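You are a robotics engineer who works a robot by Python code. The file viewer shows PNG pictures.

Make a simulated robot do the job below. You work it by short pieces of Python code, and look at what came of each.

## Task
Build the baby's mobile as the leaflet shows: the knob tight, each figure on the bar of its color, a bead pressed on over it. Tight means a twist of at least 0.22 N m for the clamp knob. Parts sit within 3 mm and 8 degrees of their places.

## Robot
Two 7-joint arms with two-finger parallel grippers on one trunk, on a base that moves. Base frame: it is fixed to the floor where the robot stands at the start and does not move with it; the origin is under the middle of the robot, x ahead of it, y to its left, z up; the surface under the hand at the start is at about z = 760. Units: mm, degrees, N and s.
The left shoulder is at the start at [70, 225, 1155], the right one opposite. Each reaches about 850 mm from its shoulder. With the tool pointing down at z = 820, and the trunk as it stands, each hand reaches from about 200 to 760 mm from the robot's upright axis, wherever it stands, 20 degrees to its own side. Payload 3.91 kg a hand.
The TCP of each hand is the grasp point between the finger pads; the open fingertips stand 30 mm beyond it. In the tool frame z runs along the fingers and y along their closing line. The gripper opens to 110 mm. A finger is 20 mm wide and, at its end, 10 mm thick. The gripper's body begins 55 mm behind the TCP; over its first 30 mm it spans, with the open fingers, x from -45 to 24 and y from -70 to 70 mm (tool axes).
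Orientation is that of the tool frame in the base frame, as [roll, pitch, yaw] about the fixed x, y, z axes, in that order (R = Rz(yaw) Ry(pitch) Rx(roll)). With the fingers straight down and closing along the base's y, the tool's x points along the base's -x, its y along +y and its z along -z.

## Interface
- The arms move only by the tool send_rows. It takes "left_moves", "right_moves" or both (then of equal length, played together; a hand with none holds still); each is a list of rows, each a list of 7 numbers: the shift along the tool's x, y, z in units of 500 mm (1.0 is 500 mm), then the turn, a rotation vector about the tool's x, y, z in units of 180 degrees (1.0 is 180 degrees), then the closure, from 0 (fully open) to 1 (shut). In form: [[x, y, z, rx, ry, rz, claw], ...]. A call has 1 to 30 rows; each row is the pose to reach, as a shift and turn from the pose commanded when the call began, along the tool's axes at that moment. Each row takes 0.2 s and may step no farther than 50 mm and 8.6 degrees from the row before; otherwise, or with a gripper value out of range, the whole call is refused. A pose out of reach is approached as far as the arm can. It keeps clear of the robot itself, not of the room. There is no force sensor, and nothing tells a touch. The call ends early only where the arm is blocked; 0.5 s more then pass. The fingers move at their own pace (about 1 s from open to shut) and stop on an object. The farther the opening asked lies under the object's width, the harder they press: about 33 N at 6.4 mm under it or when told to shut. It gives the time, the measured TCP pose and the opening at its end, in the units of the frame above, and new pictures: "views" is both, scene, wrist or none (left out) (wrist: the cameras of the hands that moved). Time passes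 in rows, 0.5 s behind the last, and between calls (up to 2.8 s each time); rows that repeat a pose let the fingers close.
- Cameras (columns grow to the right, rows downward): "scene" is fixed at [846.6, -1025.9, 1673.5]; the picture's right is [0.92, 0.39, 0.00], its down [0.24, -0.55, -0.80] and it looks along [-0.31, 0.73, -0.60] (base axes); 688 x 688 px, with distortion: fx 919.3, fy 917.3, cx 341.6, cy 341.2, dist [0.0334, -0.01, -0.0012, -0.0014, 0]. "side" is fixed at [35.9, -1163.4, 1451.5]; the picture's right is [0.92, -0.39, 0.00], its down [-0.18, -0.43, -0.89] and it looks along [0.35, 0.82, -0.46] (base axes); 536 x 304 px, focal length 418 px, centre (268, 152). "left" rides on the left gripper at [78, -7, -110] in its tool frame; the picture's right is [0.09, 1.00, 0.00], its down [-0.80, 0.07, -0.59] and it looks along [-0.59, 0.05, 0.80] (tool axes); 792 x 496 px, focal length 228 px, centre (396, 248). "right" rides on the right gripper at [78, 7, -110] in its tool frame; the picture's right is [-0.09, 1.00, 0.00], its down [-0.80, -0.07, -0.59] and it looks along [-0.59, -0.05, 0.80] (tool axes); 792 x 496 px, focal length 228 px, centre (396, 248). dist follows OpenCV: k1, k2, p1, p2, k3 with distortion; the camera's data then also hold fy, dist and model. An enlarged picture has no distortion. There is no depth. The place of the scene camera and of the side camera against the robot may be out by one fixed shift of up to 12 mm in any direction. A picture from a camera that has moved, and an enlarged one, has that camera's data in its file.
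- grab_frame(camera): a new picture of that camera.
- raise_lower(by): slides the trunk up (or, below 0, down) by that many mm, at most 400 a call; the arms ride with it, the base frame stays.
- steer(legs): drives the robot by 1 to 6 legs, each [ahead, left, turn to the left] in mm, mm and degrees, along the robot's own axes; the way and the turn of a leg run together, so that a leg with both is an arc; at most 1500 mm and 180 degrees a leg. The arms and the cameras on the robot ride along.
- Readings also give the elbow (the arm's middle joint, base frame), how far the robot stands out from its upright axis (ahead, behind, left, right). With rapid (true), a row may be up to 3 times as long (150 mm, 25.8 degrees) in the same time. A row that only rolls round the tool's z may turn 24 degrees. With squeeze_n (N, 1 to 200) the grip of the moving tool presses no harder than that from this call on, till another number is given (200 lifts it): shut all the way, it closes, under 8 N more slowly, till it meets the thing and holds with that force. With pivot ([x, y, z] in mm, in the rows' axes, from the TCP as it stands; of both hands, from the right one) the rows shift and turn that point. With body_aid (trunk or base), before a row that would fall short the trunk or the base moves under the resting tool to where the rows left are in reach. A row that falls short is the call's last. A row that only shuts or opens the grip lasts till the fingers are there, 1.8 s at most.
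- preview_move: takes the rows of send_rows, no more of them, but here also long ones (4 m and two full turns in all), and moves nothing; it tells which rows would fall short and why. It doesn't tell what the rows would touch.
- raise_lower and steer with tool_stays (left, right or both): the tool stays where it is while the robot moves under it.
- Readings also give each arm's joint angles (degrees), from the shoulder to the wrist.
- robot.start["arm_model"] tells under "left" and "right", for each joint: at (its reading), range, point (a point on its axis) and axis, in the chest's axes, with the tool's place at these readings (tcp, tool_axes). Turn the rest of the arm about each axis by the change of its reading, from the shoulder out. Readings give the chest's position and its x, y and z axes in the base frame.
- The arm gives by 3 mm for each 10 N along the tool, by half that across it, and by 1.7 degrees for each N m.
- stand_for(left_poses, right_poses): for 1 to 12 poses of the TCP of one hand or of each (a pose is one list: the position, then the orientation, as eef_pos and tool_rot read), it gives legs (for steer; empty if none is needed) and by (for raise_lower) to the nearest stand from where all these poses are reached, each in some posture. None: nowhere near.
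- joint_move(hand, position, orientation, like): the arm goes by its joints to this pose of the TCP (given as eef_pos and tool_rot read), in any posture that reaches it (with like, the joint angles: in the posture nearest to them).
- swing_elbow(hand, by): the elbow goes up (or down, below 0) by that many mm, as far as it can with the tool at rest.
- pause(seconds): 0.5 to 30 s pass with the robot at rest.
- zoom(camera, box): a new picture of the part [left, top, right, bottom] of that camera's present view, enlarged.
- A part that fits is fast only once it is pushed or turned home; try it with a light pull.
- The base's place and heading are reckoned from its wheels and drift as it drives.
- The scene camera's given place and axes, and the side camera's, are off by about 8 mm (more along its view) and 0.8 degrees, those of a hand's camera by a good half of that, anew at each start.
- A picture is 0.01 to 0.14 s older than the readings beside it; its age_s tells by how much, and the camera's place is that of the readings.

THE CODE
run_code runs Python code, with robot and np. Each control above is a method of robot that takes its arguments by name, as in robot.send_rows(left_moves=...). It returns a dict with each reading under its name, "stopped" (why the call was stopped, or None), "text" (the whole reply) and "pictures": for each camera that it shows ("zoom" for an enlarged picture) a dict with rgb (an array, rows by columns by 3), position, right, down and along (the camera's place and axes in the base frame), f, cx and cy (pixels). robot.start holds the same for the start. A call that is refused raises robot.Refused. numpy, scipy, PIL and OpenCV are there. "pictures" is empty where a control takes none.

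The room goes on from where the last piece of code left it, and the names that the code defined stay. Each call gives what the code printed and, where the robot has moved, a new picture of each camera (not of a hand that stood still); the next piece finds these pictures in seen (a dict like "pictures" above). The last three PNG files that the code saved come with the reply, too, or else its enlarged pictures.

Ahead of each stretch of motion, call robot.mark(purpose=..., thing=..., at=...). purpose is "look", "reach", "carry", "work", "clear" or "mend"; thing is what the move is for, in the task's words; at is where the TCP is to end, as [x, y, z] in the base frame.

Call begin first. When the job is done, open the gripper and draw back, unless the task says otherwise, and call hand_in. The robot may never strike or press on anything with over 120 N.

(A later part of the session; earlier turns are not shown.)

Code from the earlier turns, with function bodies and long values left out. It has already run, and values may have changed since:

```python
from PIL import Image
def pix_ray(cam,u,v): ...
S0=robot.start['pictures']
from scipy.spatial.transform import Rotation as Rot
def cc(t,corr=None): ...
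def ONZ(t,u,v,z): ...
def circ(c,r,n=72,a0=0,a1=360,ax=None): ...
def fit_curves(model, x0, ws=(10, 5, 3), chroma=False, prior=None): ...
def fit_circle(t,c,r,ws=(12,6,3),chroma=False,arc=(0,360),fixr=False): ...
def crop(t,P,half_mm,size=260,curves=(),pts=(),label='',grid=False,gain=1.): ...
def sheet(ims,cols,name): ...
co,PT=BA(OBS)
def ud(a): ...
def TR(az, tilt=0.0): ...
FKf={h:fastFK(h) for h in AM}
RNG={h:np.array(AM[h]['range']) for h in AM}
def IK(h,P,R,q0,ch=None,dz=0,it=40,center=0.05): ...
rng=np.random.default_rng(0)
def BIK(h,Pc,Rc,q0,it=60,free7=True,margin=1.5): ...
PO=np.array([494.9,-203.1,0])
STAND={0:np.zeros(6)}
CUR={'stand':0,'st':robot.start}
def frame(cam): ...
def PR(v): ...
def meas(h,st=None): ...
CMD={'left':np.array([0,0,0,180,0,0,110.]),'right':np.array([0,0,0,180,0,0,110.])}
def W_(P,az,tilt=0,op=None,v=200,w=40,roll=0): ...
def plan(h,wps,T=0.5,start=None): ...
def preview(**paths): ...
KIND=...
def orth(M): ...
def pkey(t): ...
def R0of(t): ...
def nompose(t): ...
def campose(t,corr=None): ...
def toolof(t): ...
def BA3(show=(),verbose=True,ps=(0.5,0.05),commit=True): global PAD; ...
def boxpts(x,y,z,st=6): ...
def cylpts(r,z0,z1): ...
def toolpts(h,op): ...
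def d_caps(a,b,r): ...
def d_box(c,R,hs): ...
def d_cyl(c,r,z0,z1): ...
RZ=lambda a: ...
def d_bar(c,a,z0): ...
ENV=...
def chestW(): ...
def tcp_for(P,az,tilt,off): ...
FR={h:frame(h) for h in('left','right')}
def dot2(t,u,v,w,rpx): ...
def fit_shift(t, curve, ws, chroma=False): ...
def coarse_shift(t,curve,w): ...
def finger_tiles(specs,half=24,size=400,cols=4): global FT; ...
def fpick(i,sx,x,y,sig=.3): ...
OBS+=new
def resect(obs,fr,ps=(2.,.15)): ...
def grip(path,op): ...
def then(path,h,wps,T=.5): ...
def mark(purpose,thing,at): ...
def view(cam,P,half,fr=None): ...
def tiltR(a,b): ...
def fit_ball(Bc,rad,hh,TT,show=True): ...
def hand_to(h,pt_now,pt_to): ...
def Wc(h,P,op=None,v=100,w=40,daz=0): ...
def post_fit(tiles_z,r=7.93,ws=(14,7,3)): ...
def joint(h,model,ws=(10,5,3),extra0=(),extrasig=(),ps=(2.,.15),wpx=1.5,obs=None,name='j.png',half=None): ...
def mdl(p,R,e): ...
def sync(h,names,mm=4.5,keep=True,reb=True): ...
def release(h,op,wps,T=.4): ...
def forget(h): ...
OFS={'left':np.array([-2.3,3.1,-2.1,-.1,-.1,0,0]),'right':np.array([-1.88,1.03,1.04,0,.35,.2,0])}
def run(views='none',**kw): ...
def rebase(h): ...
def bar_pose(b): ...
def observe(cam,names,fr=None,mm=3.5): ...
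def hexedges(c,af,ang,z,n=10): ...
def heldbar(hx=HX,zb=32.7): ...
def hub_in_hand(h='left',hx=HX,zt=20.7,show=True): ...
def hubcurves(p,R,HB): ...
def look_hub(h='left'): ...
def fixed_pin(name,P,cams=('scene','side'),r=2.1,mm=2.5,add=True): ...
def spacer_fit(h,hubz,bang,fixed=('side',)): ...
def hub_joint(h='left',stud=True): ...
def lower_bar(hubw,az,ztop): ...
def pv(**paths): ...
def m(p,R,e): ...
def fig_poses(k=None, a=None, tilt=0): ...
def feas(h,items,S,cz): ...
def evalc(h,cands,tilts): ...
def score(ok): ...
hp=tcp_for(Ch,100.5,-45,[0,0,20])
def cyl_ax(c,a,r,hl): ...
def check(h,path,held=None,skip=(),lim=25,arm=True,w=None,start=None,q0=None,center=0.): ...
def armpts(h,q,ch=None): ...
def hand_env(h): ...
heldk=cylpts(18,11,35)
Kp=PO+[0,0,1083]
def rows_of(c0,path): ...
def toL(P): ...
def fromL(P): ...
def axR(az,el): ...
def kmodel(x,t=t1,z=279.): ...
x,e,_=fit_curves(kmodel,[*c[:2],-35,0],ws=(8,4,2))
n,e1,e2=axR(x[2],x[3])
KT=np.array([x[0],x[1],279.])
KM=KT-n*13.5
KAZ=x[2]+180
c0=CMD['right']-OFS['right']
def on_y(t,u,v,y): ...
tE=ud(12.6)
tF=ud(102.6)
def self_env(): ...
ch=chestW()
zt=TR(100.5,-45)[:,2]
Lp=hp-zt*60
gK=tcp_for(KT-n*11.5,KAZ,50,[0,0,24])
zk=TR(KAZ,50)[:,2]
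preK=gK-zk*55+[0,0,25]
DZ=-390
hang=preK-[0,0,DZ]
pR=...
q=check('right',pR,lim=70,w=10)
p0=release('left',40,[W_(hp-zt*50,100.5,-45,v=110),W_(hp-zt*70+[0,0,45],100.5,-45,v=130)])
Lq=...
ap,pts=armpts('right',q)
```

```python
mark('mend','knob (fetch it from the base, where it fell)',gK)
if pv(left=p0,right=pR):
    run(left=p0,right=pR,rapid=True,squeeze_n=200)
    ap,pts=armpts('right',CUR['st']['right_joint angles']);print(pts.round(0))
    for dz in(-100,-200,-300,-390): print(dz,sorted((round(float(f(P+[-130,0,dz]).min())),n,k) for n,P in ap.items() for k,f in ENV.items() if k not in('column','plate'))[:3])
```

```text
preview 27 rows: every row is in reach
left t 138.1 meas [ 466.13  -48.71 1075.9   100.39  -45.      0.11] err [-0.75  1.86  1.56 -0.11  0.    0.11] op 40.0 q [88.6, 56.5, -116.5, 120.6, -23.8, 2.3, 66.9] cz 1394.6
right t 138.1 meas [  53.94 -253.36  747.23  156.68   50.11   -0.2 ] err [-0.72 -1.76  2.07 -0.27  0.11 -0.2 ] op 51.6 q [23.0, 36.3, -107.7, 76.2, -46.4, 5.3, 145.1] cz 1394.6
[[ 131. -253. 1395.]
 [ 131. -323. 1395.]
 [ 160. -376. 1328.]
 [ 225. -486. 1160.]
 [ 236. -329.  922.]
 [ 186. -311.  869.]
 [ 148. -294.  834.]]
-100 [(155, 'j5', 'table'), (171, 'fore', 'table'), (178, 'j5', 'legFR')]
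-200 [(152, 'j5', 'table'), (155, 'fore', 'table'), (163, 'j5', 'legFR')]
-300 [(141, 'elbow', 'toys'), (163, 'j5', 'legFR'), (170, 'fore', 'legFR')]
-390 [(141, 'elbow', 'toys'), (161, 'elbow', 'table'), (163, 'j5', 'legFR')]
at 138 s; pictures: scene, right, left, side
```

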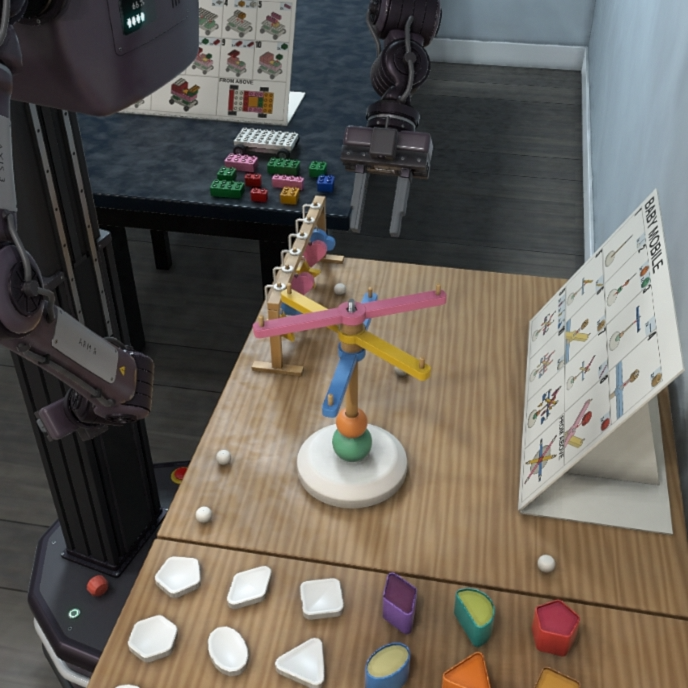

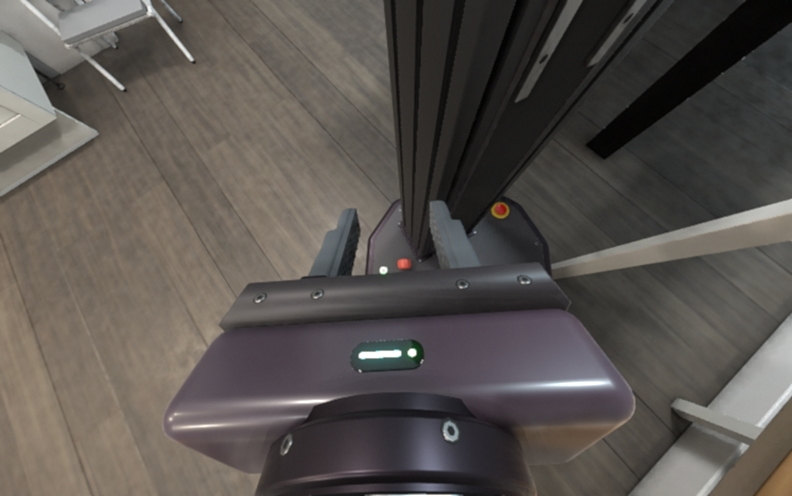

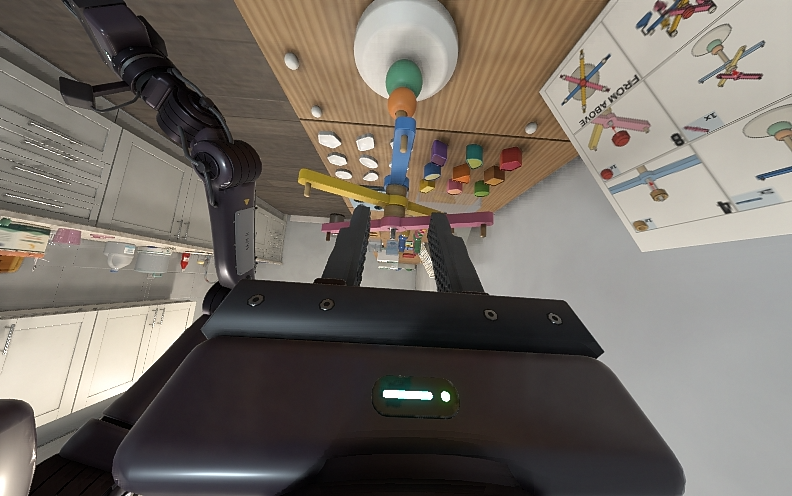

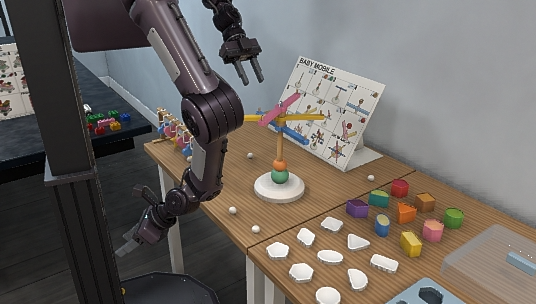

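```python
f=frame('right');print('dark table leg',toL(ONZ(f,597,152,0)).round(0),'chair',toL(ONZ(f,192,62,0)).round(0))
t=view('right',KT,60,f);Image.fromarray(crop(t,KT,50,500,curves=[circ(KT,13.4,24,ax=(e1,e2))],gain=1.5)).save('s.png')
def after_ride(r,new_stand=False):
    CUR['st']=r
    if new_stand:
        k=max(STAND)+1;STAND[k]=STAND[CUR['stand']].copy();CUR['stand']=k
    for h in CMD: CMD[h][:6]=meas(h);print(h,CMD[h].round(1),r[h+'_joint angles'])
    print(r['robot x, y, heading'],r['chest position'],r['stopped']);self_env()
KTL=toL(KT)
after_ride(robot.steer(legs=[[-90,0,0]]),True)
ch=chestW()
for dz in(-200,-300,-390):
    Lq,e=IK('left',CMD['left'][:3],TR(100.5,-45),CUR['st']['left_joint angles'] if dz==-200 else Lq,ch=ch,dz=dz,it=25,center=0);ap,pts=armpts('left',Lq,(ch[0]+[0,0,dz],ch[1]))
    print(dz,Lq.round(0),round(e,1),min((round(float(f(P).min())),n,k) for n,P in ap.items() for k,f in ENV.items()))
ap,pts=armpts('right',CUR['st']['right_joint angles'])
for dz in(-200,-300,-390): print(dz,sorted((round(float(f(P+[0,0,dz]).min())),n,k) for n,P in ap.items() for k,f in ENV.items())[:2])
```

```text
dark table leg [-152.  826.    0.] chair [-1599.  -603.     0.]
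left [ 376.4  -50.  1076.   100.4  -45.     0.    40. ] [88.6, 56.4, -116.5, 120.5, -23.8, 2.4, 66.9]
right [ -38.5 -253.7  747.3  156.9   50.    -0.4   52. ] [23.0, 36.3, -107.7, 76.1, -46.5, 5.3, 145.0]
[-31.7, -100.4, -0.3] [-29.2, -100.1, 1395.7] None
-200 [ 113.   61. -101.  129.  -43.   19.   91.] 0.0 (260, 'j6', 'figs')
-300 [123.  59. -93. 124. -50.  31.  99.] 0.0 (207, 'upper', 'figs')
-390 [131.  54. -89. 114. -56.  42. 102.] 0.0 (142, 'upper', 'figs')
-200 [(114, 'j5', 'table'), (118, 'fore', 'table')]
-300 [(103, 'elbow', 'toys'), (125, 'j5', 'legFR')]
-390 [(104, 'elbow', 'toys'), (123, 'elbow', 'table')]
at 140 s; pictures: scene, right, left, side, s.png
```

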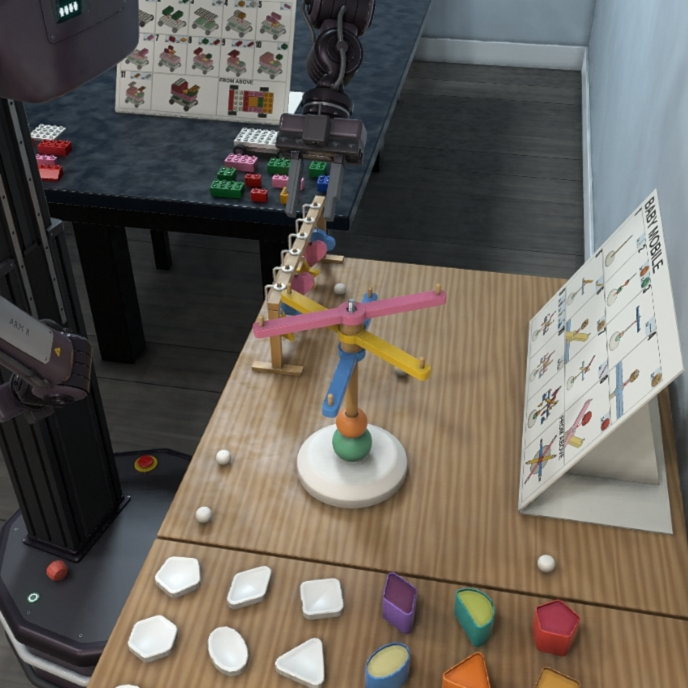

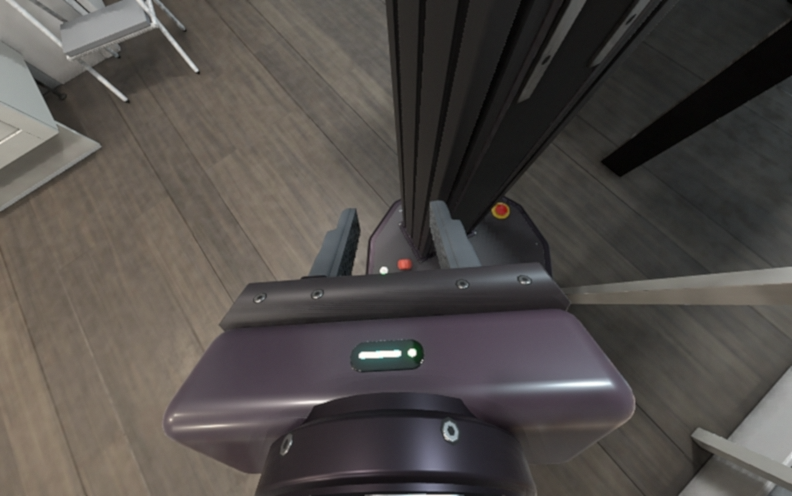

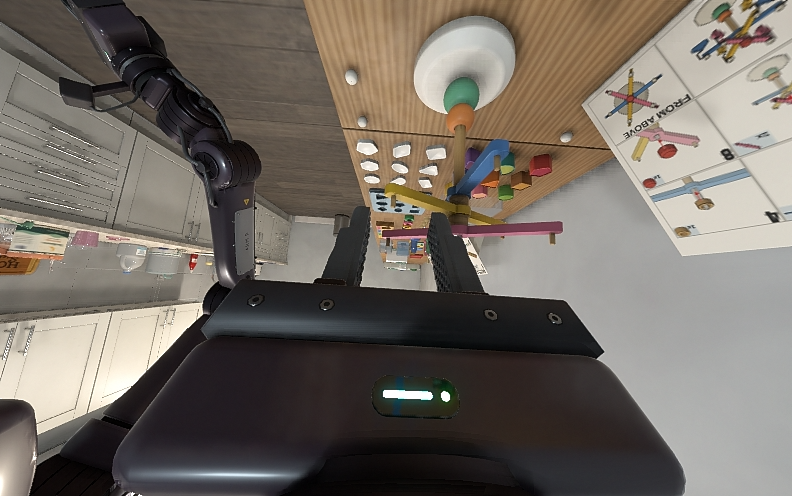

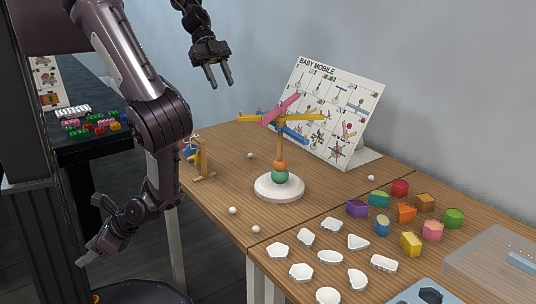

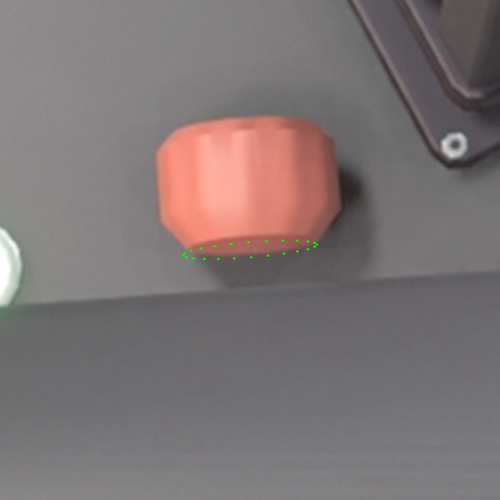

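```python
KT=fromL(KTL);mark('mend','knob (fetch it from the base, where it fell)',tcp_for(KT-n*11.5,KAZ,50,[0,0,24]))
after_ride(robot.raise_lower(by=-390,tool_stays='left'))
FR['right']=frame('right');th=view('right',KT-n*10,40);tsn=view('scene',KT,40)
def kcurves(KT,az,el=0):
    n,e1,e2=axR(az,el);return [circ(KT,13.4,40,ax=(e1,e2)),circ(KT-n*6,17.7,40,ax=(e1,e2)),circ(KT-n*21.5,17.4,40,ax=(e1,e2))]
sheet([crop(t,KT-n*10,38,650,curves=kcurves(KT,KAZ-180.4),gain=1.5) for t in(th,tsn)],2,'s.png')
```

```text
left [ 375.8  -50.5 1076.5  100.5  -45.     0.2   40. ] [131.3, 54.7, -87.8, 115.6, -56.6, 42.3, 102.5]
right [ -37.2 -253.8  357.4  156.7   50.    -0.1   52. ] [22.9, 36.1, -107.6, 75.7, -46.5, 5.4, 144.9]
[-31.5, -100.4, -0.3] [-27.4, -99.9, 1006.3] None
at 146 s; pictures: scene, right, side, s.png
```

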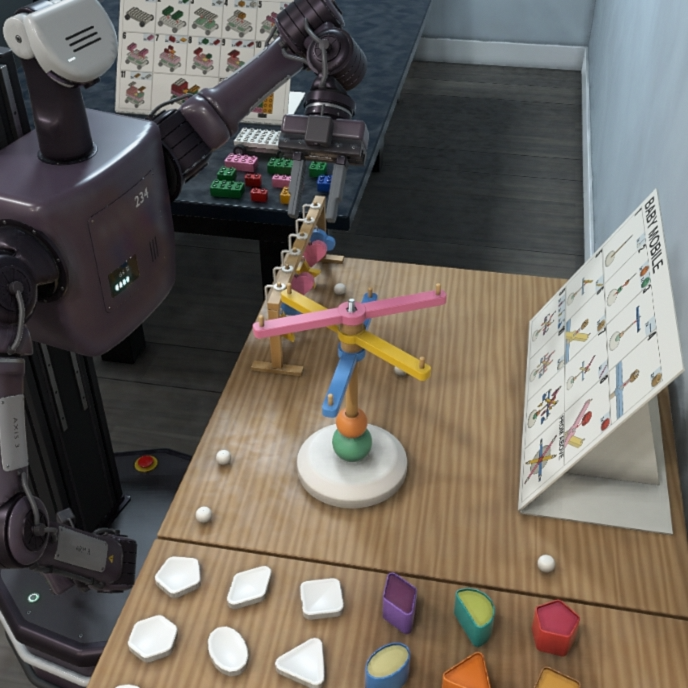

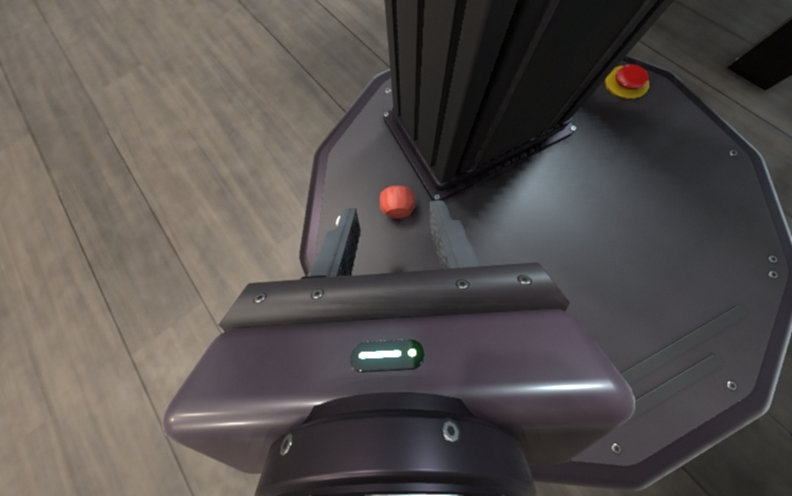

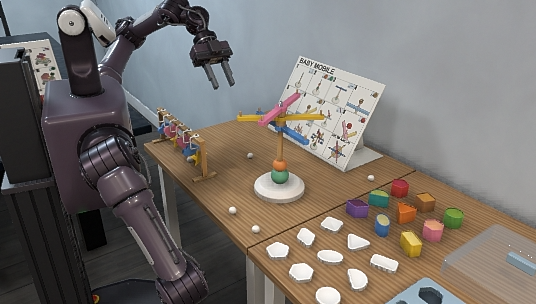

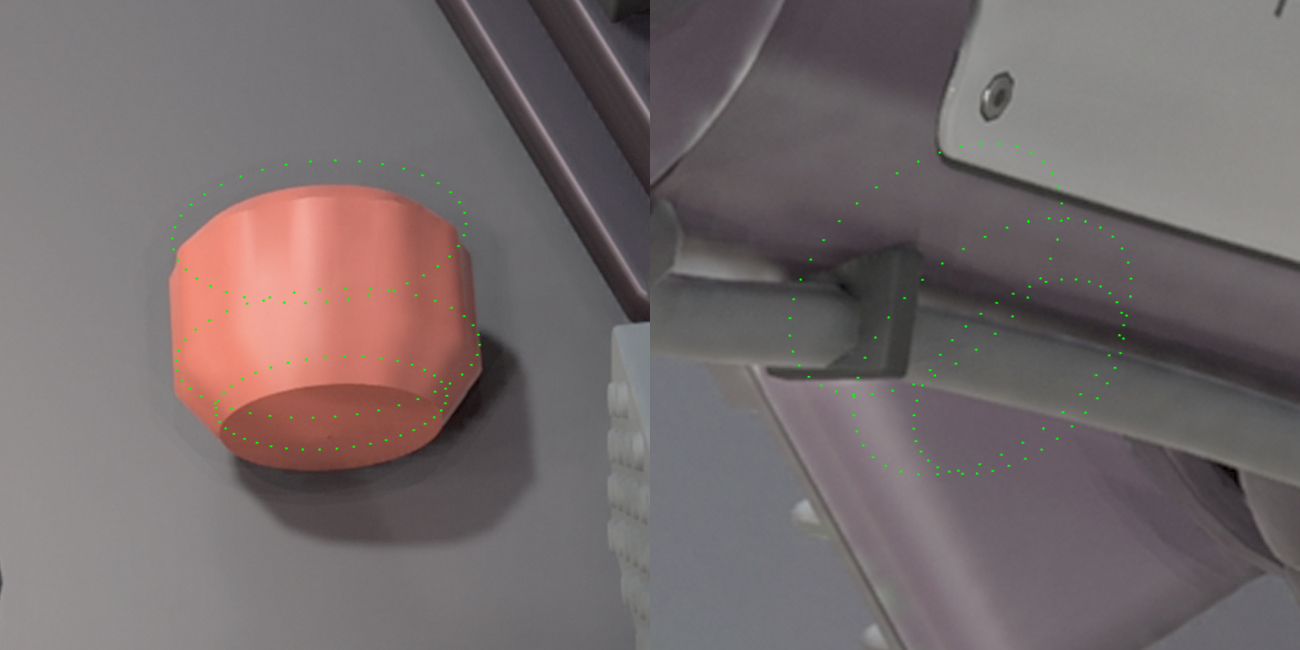

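```python
for o in [o for o in OBS if o[0]=='knob' and o[1]['cam']=='right'][-2:]:
    Q,r,e=fit_circle(o[1],PT['knob'],13.3,ws=(8,4,2));print(r,e,(Q-PT['knob']).round(2));RK=r
th=view('right',KT-n*8,24)
def km(x):
    n,e1,e2=axR(x[3],x[4]);return [(th,circ(x[:3],RK,80,ax=(e1,e2)))]
x,e,_=fit_curves(km,[*(KT+n*2.8),KAZ-180.4,0],ws=(12,6,3,2),prior=[9,9,9,9,2]);print(x.round(2),e,(x[:3]-KT).round(2))
KT2=x[:3];n=axR(x[3],0)[0];KAZ=x[3]+180
Image.fromarray(crop(th,KT2-n*10,26,650,curves=kcurves(KT2,x[3],x[4])[1:]+[km(x)[0][1]],gain=1.5)).save('s.png')
rebase('right')
for d,op in((6,46),):
    gK=tcp_for(KT2-n*11.5,KAZ,50,[0,0,30-d]);zk=TR(KAZ,50)[:,2]
    pg=plan('right',[W_(gK-zk*28+[0,0,4],KAZ,50,op,v=80),W_(gK,KAZ,50,op,v=45)],T=.4)
    check('right',pg,lim=30);pv(right=grip(pg,0))
```

```text
12.90575660501666 0.05785463239214946 [ 0.15 -0.43  0.  ]
12.909836120184297 0.06536383358151533 [ 0.14 -0.43  0.  ]
[ -82.22 -232.42  279.37  -23.71   -0.29] 0.04650999972613936 [ 2.75 -1.4   0.37]
right true [ -37.1  -254.07  357.67  156.8    50.08   -0.27] true-cmd [ 0.1  -0.25  0.24  0.12  0.07 -0.17] total [-1.01  4.22  1.17  0.19  0.02  0.25]
right 9 rows; near: [(('finger', 'plate'), (5.9, 9.0)), (('finger', 'column'), (10.2, 9.0))] ikerr 0.0 q [  16.   23. -110.   54.  -41.   11.  141.]
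preview 10 rows: every row is in reach
at 146 s; pictures: scene, side, s.png
```

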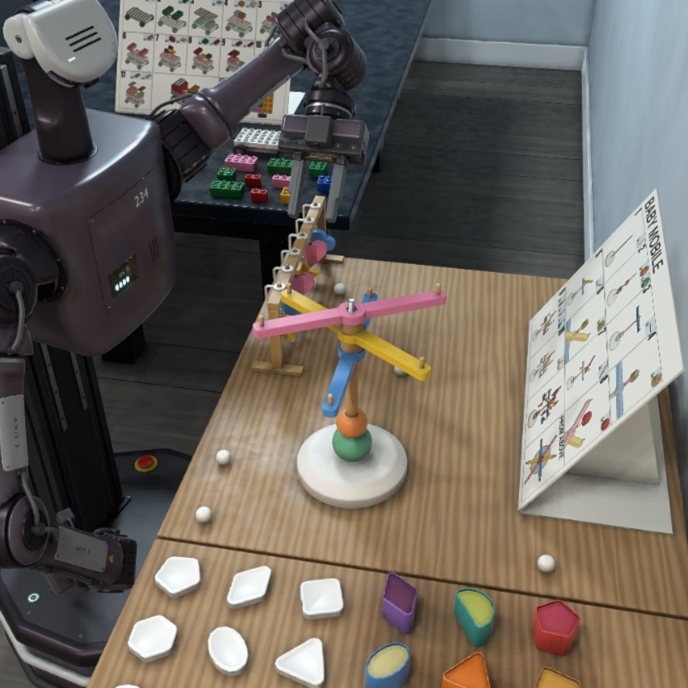

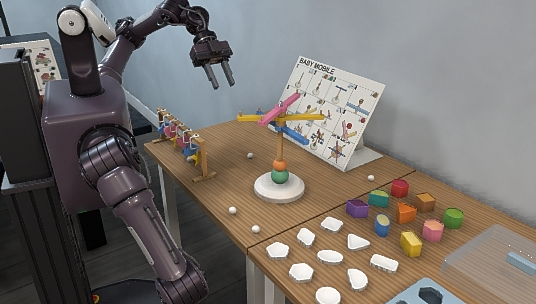

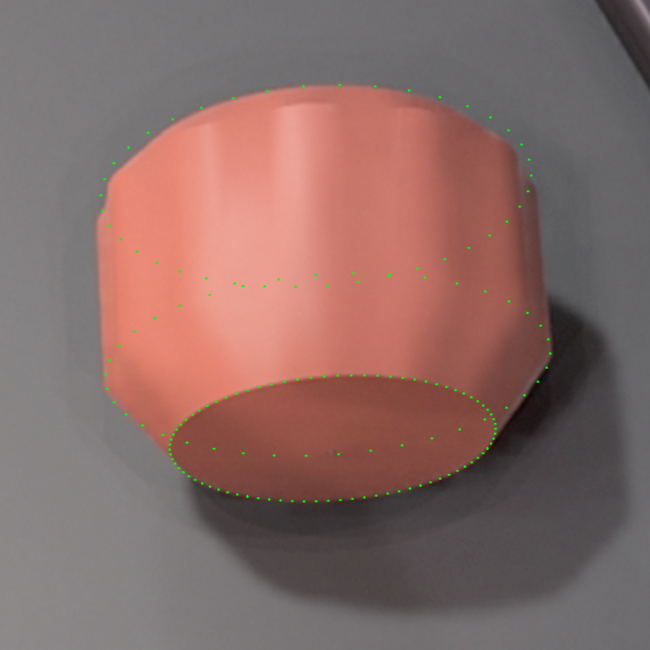

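```python
out=-ud(KAZ-90)*1.0
pg=grip(plan('right',[W_(gK+out-zk*28+[0,0,4],KAZ,50,45,v=80),W_(gK+out,KAZ,50,45,v=45)],T=.4),0)
mark('mend','knob (fetch it from the base, where it fell)',gK)
ok=run(right=np.vstack([pg,pg[-1:]]),squeeze_n=200)
def knob_in_hand(guess,nt,show=True):
    FR['right']=frame('right');p,R=toolof(FR['right']);th=view('right',p+R@guess,26)
    e1=np.array([0,1.,0]);e2=np.cross(nt,e1)
    def cur(x):
        Q=Rot.from_rotvec(np.radians(x[3]*e1+x[4]*e2)).as_matrix();return x[:3],Q@nt,Q@e1,Q@e2
    def m(x):
        c,nn,a,b=cur(x);return [(th,circ(c,RK,80,ax=(a,b))@R.T+p)]
    sh=coarse_shift(th,m(np.r_[guess,0,0])[0][1],25)
    x,e,_=fit_curves(m,[*(guess+R.T@sh),0,0],ws=(10,5,3,2),prior=[9,9,9,9,9]);c,nn,a,b=cur(x);print('knob top in tool',c.round(2),'axis',nn.round(3),x[3:].round(1),round(e,2))
    if show: Image.fromarray(crop(th,p+R@(c-nn*8),26,600,curves=[circ(c-nn*k,r,40,ax=(a,b))@R.T+p for k,r in((0,RK),(6,17.9),(21.5,17.6))],gain=1.5)).save('s.png')
    return c,nn
Rg=TR(KAZ,50);kg,kn=Rg.T@(KT2-gK),Rg.T@n
if ok and 31<CUR['st']['right_opening']<37:
    run(right=plan('right',[W_(gK+[0,0,25]-zk*15,KAZ,50,v=60),W_(gK+[0,0,40]-zk*55,KAZ,50,v=100)],T=.4))
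kc,kn2=knob_in_hand(kg,kn);print(kg,kn)
```

```text
right t 149.2 meas [ -76.4  -236.41  292.84  155.88   50.21    0.4 ] err [-0.08 -0.3  -1.96 -0.41  0.21  0.4 ] op 33.7 q [14.9, 22.9, -108.5, 53.4, -41.7, 10.9, 139.9] cz 1006.4
right t 151.7 meas [ -38.2  -250.72  368.84  155.88   50.21    0.4 ] err [-0.86  1.41 -1.32 -0.41  0.21  0.4 ] op 33.7 q [22.6, 38.2, -105.9, 79.7, -47.7, 3.3, 146.1] cz 1005.6
knob top in tool [-6.66 -0.02 15.71] axis [-0.646 -0.004 -0.763] [ 0.2 -0.2] 0.05
[-7.39205751 -0.         15.1904889 ] [-0.64278761  0.         -0.76604444]
at 152 s; pictures: scene, right, side, s.png
```

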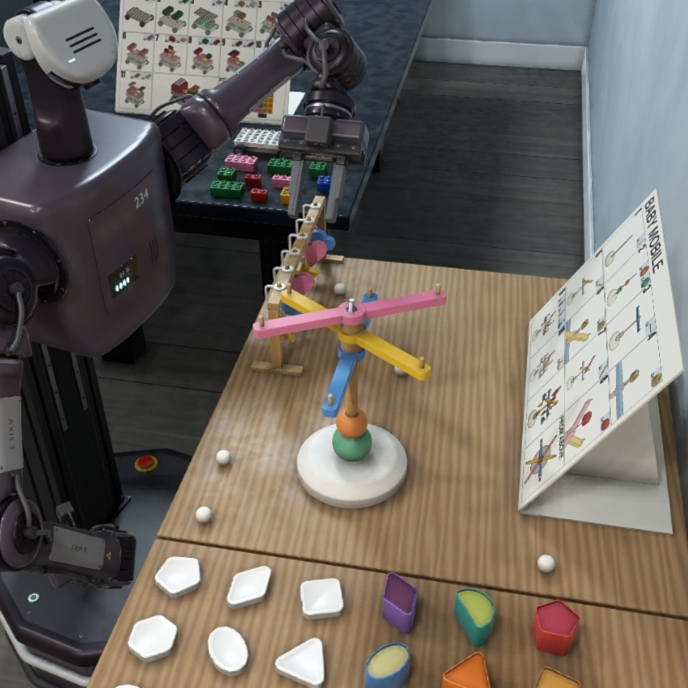

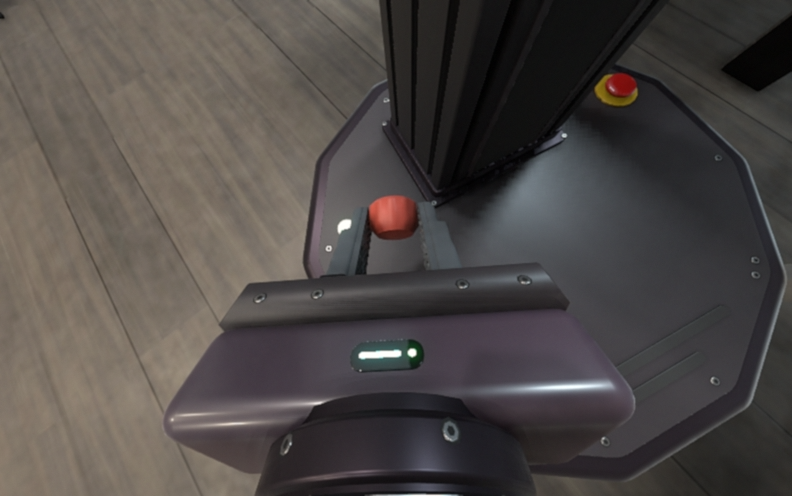

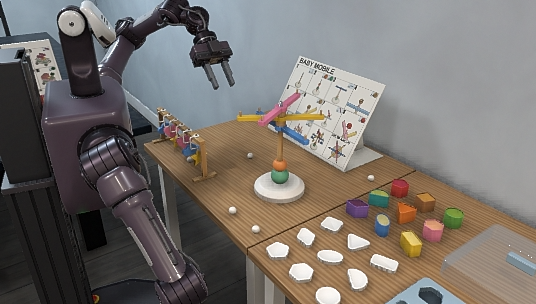

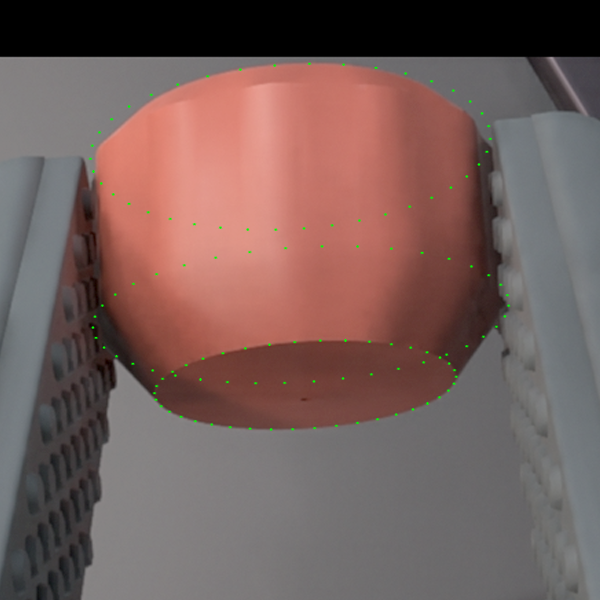

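```python
KS=np.array([304,-203,760.3]);kb=kc-kn2*24.6;tl=-np.degrees(np.arctan2(-kn2[0],-kn2[2]));print(kb,tl)
setp=tcp_for(KS+[0,0,.6],200,tl,kb)
mark('mend','knob (bring it back to the table)',setp)
after_ride(robot.raise_lower(by=390,tool_stays='left'))
ENV['other']=hand_env('left')
pc=plan('right',[W_([70,-275,820],175,15,v=200),W_([215,-235,850],195,-30,v=200),W_(setp+[-5,0,40],200,tl,v=150),W_(setp+[0,0,14],200,tl,v=70)])
heldk2=np.concatenate([circ(kc-kn2*k,18,24,ax=(np.array([0,1.,0]),np.cross(kn2,[0,1.,0]))) for k in(4,14,24)])
q=check('right',pc,held=heldk2,lim=40);pv(right=pc)
vp=np.array([*KS[:2],794.3]);p2=plan('right',[W_(setp,200,tl),W_(vp,200,0,48)],start=pc[-1]);q=check('right',p2,start=pc[-1],q0=q,lim=40,skip=['table']);pv(right=np.vstack([pc,p2]))
```

```text
[ 9.23408224  0.08873448 34.4838167 ] -40.24002028584612
left [ 377.2  -49.6 1075.5  100.5  -45.     0.1   40. ] [88.6, 56.5, -116.3, 120.8, -24.0, 2.2, 67.0]
right [ -37.9 -250.5  759.   155.9   50.2    0.4    0. ] [23.5, 38.2, -107.3, 80.1, -46.9, 3.7, 146.9]
[-31.5, -100.4, -0.3] [-24.7, -100.2, 1394.9] None
right 19 rows; near: [(('held', 'table'), (15.5, 19.0)), (('finger', 'table'), (17.8, 19.0)), (('finger', 'b1'), (25.9, 19.0)), (('held', 'b1'), (34.7, 19.0))] ikerr 0.0 q [  53.   29. -145.   95.   38.  -50.   89.]
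preview 19 rows: every row is in reach
right 8 rows; near: [(('finger', 'b1'), (18.7, 8.0)), (('j6', 'yel'), (27.3, 8.0)), (('body', 'yel'), (32.2, 8.0)), (('fore', 'pink'), (33.1, 8.0)), (('j5', 'pink'), (36.7, 8.0))] ikerr 0.0 q [  53.   26. -109.   84.  -49.  -29.  122.]
preview 27 rows: every row is in reach
at 158 s; pictures: scene, right, side
```

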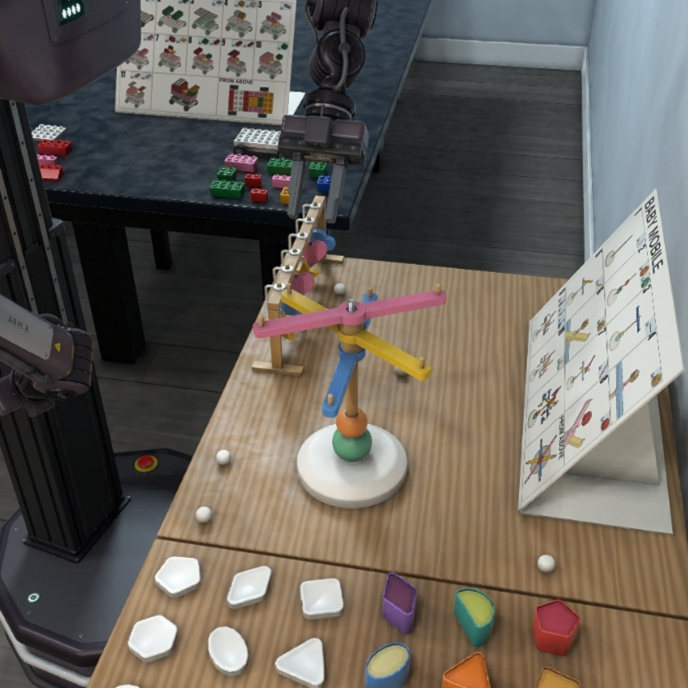

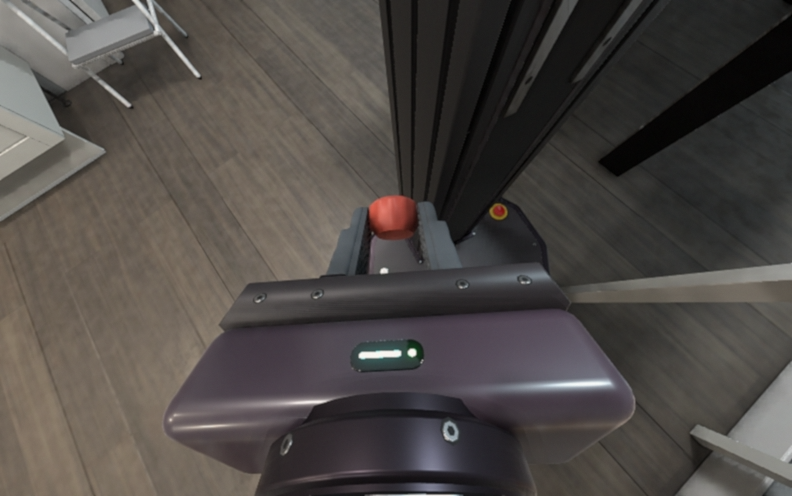

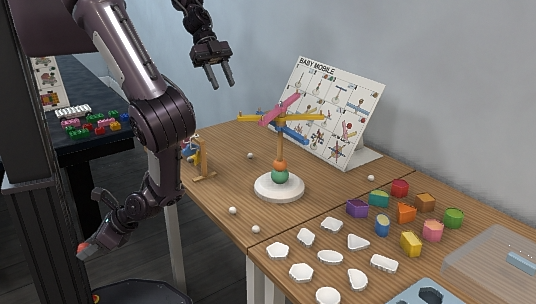

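```python
run(right=pc)
sync('right',['b1','b2','b4','b3','b6','b5'],mm=7)
kc,kn2=knob_in_hand(kc,kn2,show=False);p,R=toolof(FR['right']);top=p+R@kc;print('top',top.round(2),(R@kn2).round(3))
sheet([crop(view(c,top-[0,0,16],40),top-[0,0,16],36,560,curves=[circ(top,RK,36),circ(top-[0,0,21.5],17.6,36),circ([*top[:2],760.3],15,24)],label=c,gain=1.2) for c in('right','scene','side')],3,'s.png')
```

```text
right t 162.1 meas [ 290.16 -205.94  807.71  200.18  -40.6    -0.2 ] err [ 0.44  2.35  0.52  0.18 -0.36 -0.2 ] op 33.7 q [37.2, 38.7, -123.8, 95.1, 38.5, -42.2, 68.6] cz 1395.2
b1 [ 1.17 -0.3 ] 4.82  | b2 [ 0.8  -0.58] 2.82  | b4 [ 0.08 -0.17] 1.46 X | b6 [0.03 0.59] 1.96  | b5 [-0.84  0.57] 1.0 X | 
dp [-1.55  0.18 -0.14  0.01  0.16 -0.13] res [0.2, 0.1, 0.1]
right true [ 290.24 -204.91  809.04  200.46  -40.63   -0.07] true-cmd [ 0.52  3.38  1.85  0.46 -0.39 -0.07] total [-0.49  7.61  3.02  0.66 -0.37  0.18]
knob top in tool [-6.39  0.01 15.46] axis [-0.644 -0.01  -0.765] [-0.1 -0.3] 0.05
top [ 304.21 -199.67  801.47] [-0.005 -0.013  1.   ]
at 162 s; pictures: scene, right, side, obs.png, s.png
```

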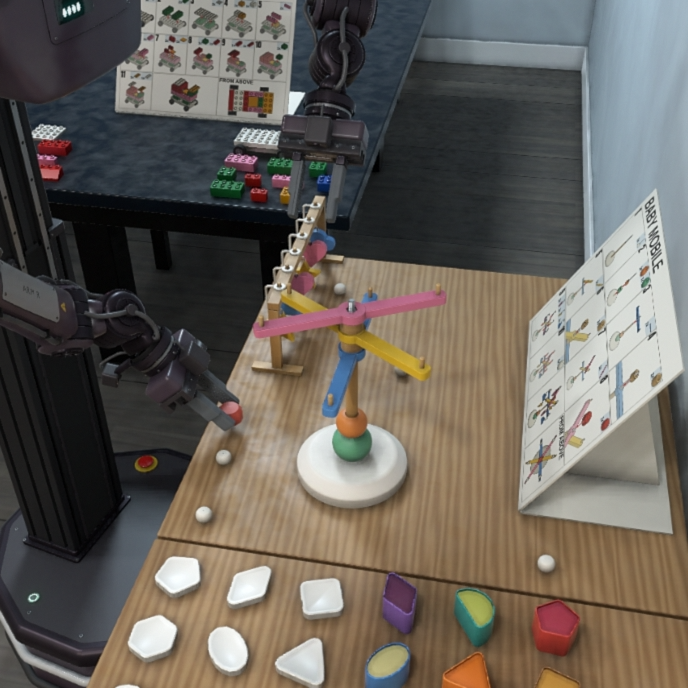

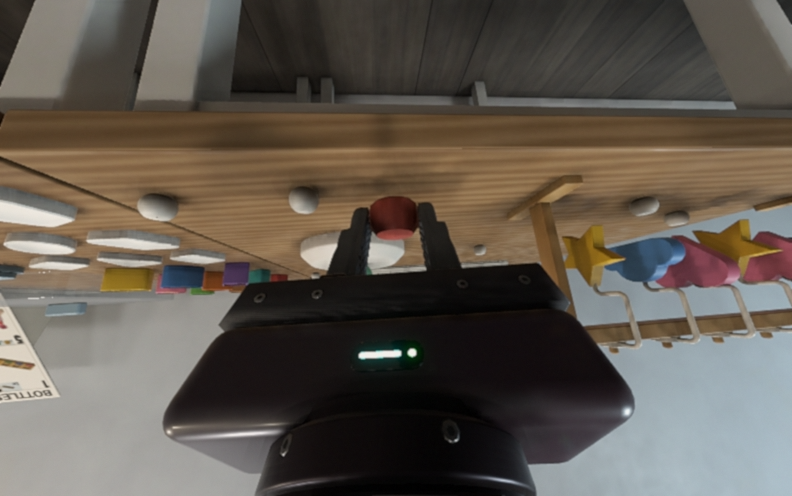

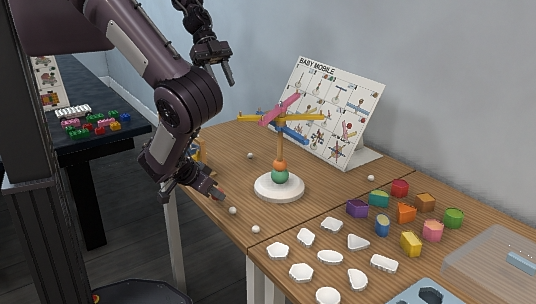

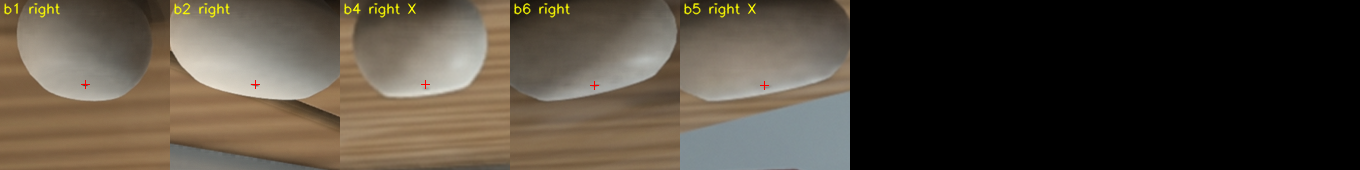

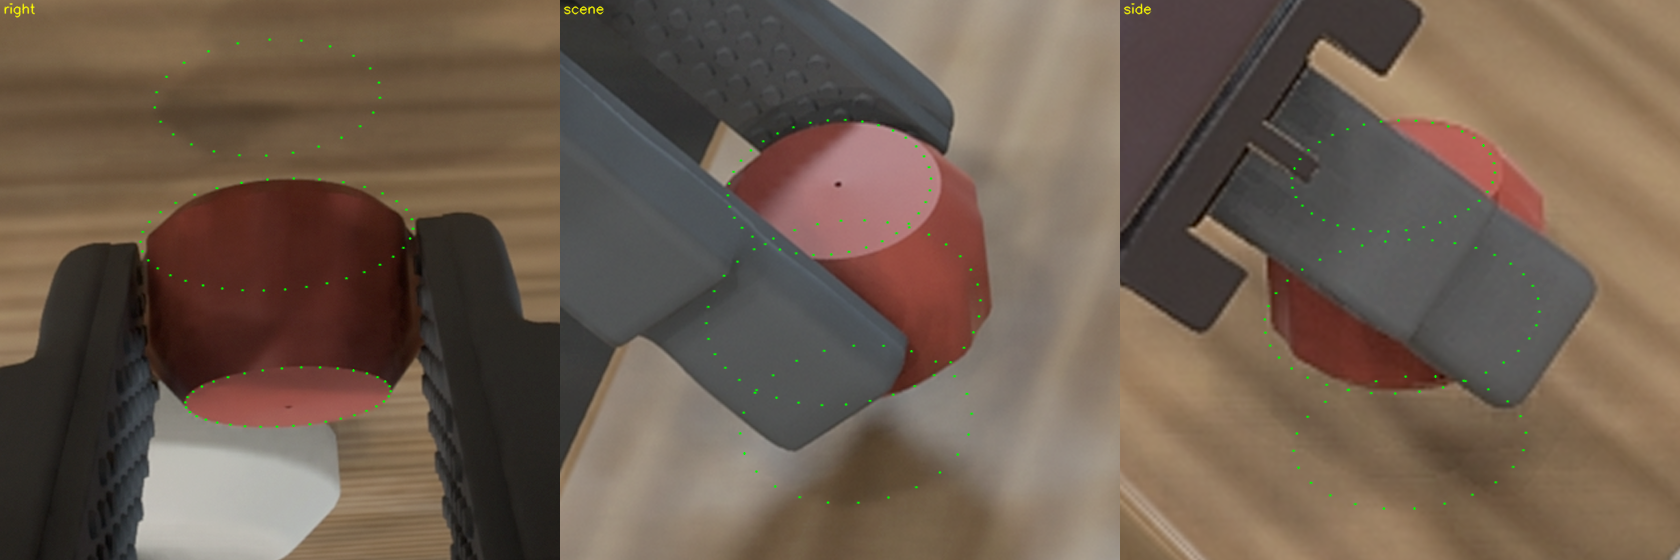

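```python
top=np.array([305.1,-199.8,801.2]);a=hand_to('right',top,[*top[:2],784.8]);KS=np.array([*top[:2],760.3])
p1=plan('right',[Wc('right',a,v=30)],T=.4);p1=grip(p1,50)
vp=np.array([*KS[:2],795.])
mid=tcp_for(KS+[0,0,15],200.5,-20,[0,0,22.5])
p2=plan('right',[W_(mid,200.5,-20,50,v=60,w=35),W_(vp+[0,0,3],200.5,0,50,v=60,w=35)],start=p1[-1])
q=check('right',np.vstack([p1,p2]),lim=30)
if pv(right=np.vstack([p1,p2])):
    mark('mend','knob (stand it upright and take it from above)',vp)
    run(right=np.vstack([p1,p2]))
    PT['knob2']=np.array([*KS[:2],784.3]);KIND['knob2']=('dot',);observe.ims=[]
    ob=observe('scene',['knob2'],S0['scene'],3)+observe('side',['knob2'],S0['side'],3)
    print([ONZ(o[1],o[2],o[3],784.3).round(2) for o in ob])
    sync('right',['b1','b2','b4','b6','b5'],mm=6)
    p,R=toolof(FR['right']);kc,kn2=knob_in_hand(R.T@(KS+[0,0,24.7]-p),np.array([0,0,-1.]));print(p+R@kc)
```

```text
right 15 rows; near: [(('finger', 'table'), (3.3, 7.3)), (('finger', 'b1'), (20.2, 11.3)), (('j5', 'pink'), (21.0, 15.0)), (('body', 'yel'), (30.0, 15.0))] ikerr 0.0 q [ 39.  29. -88.  83. -55. -39. 109.]
preview 15 rows: every row is in reach
right t 165.8 meas [ 303.86 -199.85  798.71  200.18    0.      0.2 ] err [-1.24 -0.05  0.71 -0.32  0.    0.2 ] op 50.0 q [37.4, 29.8, -86.3, 83.6, -55.6, -40.4, 109.1] cz 1397.1
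knob2 [2.2  1.03] 0.18 X | 
knob2 [ 0.86 -0.46] 3.69  | 
[array([ 306.13, -199.34,  784.3 ])]
b1 [-0.01 -1.9 ] 11.17  | b2 [-0.41 -1.9 ] 8.86  | b6 [-1.31 -2.11] 7.35  | b5 [-2.09  5.08] 0.25 X | 
dp [-0.48  1.82 -0.13 -0.03  0.17  0.01] res [0.2, 0.1, 0.0]
right true [ 305.88 -199.36  799.2   200.34   -0.07    0.02] true-cmd [ 0.78  0.44  1.2  -0.16 -0.07  0.02] total [ 0.29  8.05  4.22  0.49 -0.44  0.2 ]
knob top in tool [ 0.15  0.12 15.03] axis [-0.007  0.001 -1.   ] [0.4 0.1] 0.07
[ 305.71938261 -199.30262503  784.17328738]
at 166 s; pictures: scene, right, side, obs.png, s.png
```

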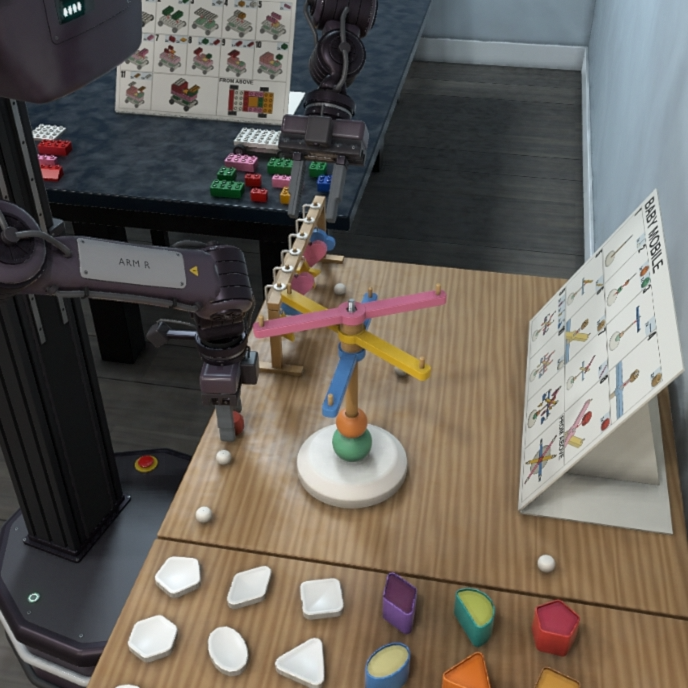

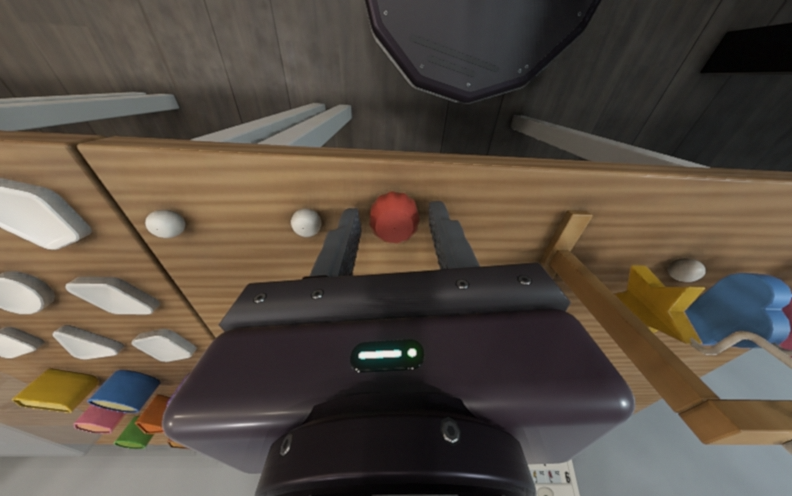

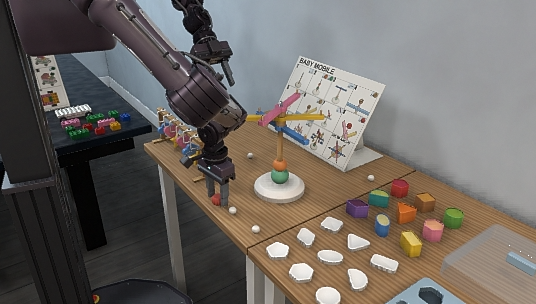

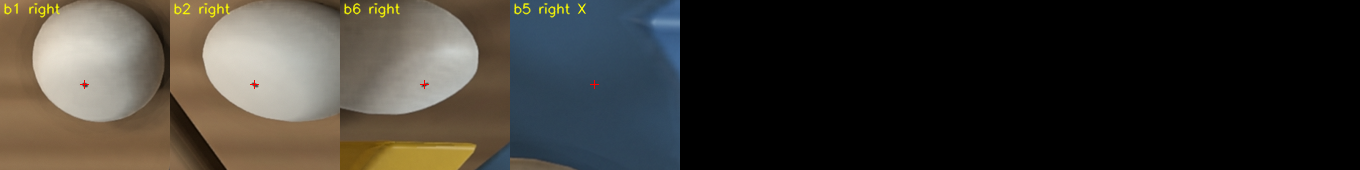

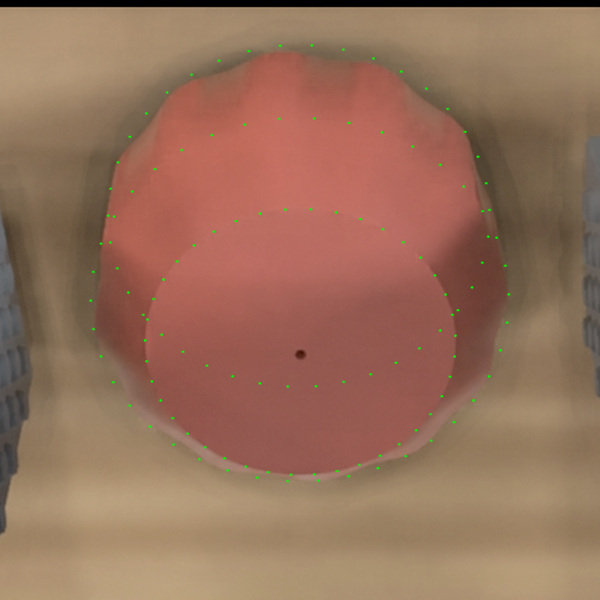

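```python
gpK=np.array([305.75,-199.3,794.5]);sync('left',['b1','b2','b3','p100','b4'],mm=6)
pg=grip(plan('right',[W_(gpK,200.3,0,44,v=30)],T=.4),0);pg=np.vstack([pg,pg[-1:]])
pc=plan('right',[W_(gpK+[-5,3,35],203,0,v=110,w=70),W_([285,-190,900],225,0,v=180,w=70),W_([285,-190,1030],290,0,v=200,w=70),W_([340,-195,1092],350,0,v=200,w=70),W_(Kp+[0,0,9],490,0,v=200,w=70),W_(Kp,500,0,v=50,w=70)],start=pg[-1])
zt=TR(100.5,-45)[:,2];pL=plan('left',[W_(hp-zt*75,100.5,-45,40,v=130),W_(hp-zt*42,100.5,-45,40,v=80)])
ENV.pop('other');qL=check('left',pL,lim=20)
s=CMD['left'].copy();sq=CUR['st']['left_joint angles'];ENV['other']=hand_env('left');CMD['left']=pL[-1];CUR['st']['left_joint angles']=qL;ENV['other2']=hand_env('left');CMD['left']=s;CUR['st']['left_joint angles']=sq
check('right',np.vstack([pg,pc]),held=heldk,skip=['table'],w=34,lim=35);ENV.pop('other');ENV.pop('other2')
print(pv(right=np.vstack([pg,pc]),left=np.vstack([np.repeat(CMD['left'][None],len(pg),0),pL])))
```

```text
b1 [2.54 0.67] 1.57  | b2 [0.69 0.71] 8.57  | b3 [-0.29  1.51] 7.44  | p100 [0.72 0.32] 0.21  | 
dp [-1.59  0.57 -1.24  0.06  0.09 -0.1 ] res [4.9, 4.2, 0.1, 0.2]
drop b2
dp [-1.87  0.75 -2.31  0.    0.08 -0.15] res [0.2, 0.1, 0.0]
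left true [ 375.4   -47.97 1077.    100.51  -45.1     0.14] true-cmd [-1.83  1.61  1.5   0.03 -0.1   0.03] total [-4.59  6.02  1.07  0.28  0.16  0.09]
left 9 rows; near: [(('finger', 'blue'), (13.6, 9.0))] ikerr 0.0 q [  81.   39. -115.   93.  -19.   12.   65.]
right 31 rows; near: [(('held', 'post'), (11.7, 31.0)), (('finger', 'post'), (14.2, 31.0)), (('j5', 'pink'), (19.0, 5.0)), (('held', 'pink'), (19.0, 31.0)), (('finger', 'b1'), (20.4, 0.0)), (('finger', 'pink'), (24.0, 31.0)), (('body', 'yel'), (29.2, 5.0)), (('j6', 'yel'), (30.7, 7.0)), (('held', 'spB'), (32.2, 31.0)), (('fore', 'pink'), (32.9, 3.0))] ikerr 0.0 q [  99.   22. -114.   84.  -71.   11. -168.]
preview 31 rows: every row is in reach
True
at 166 s; pictures: scene, side, obs.png
```

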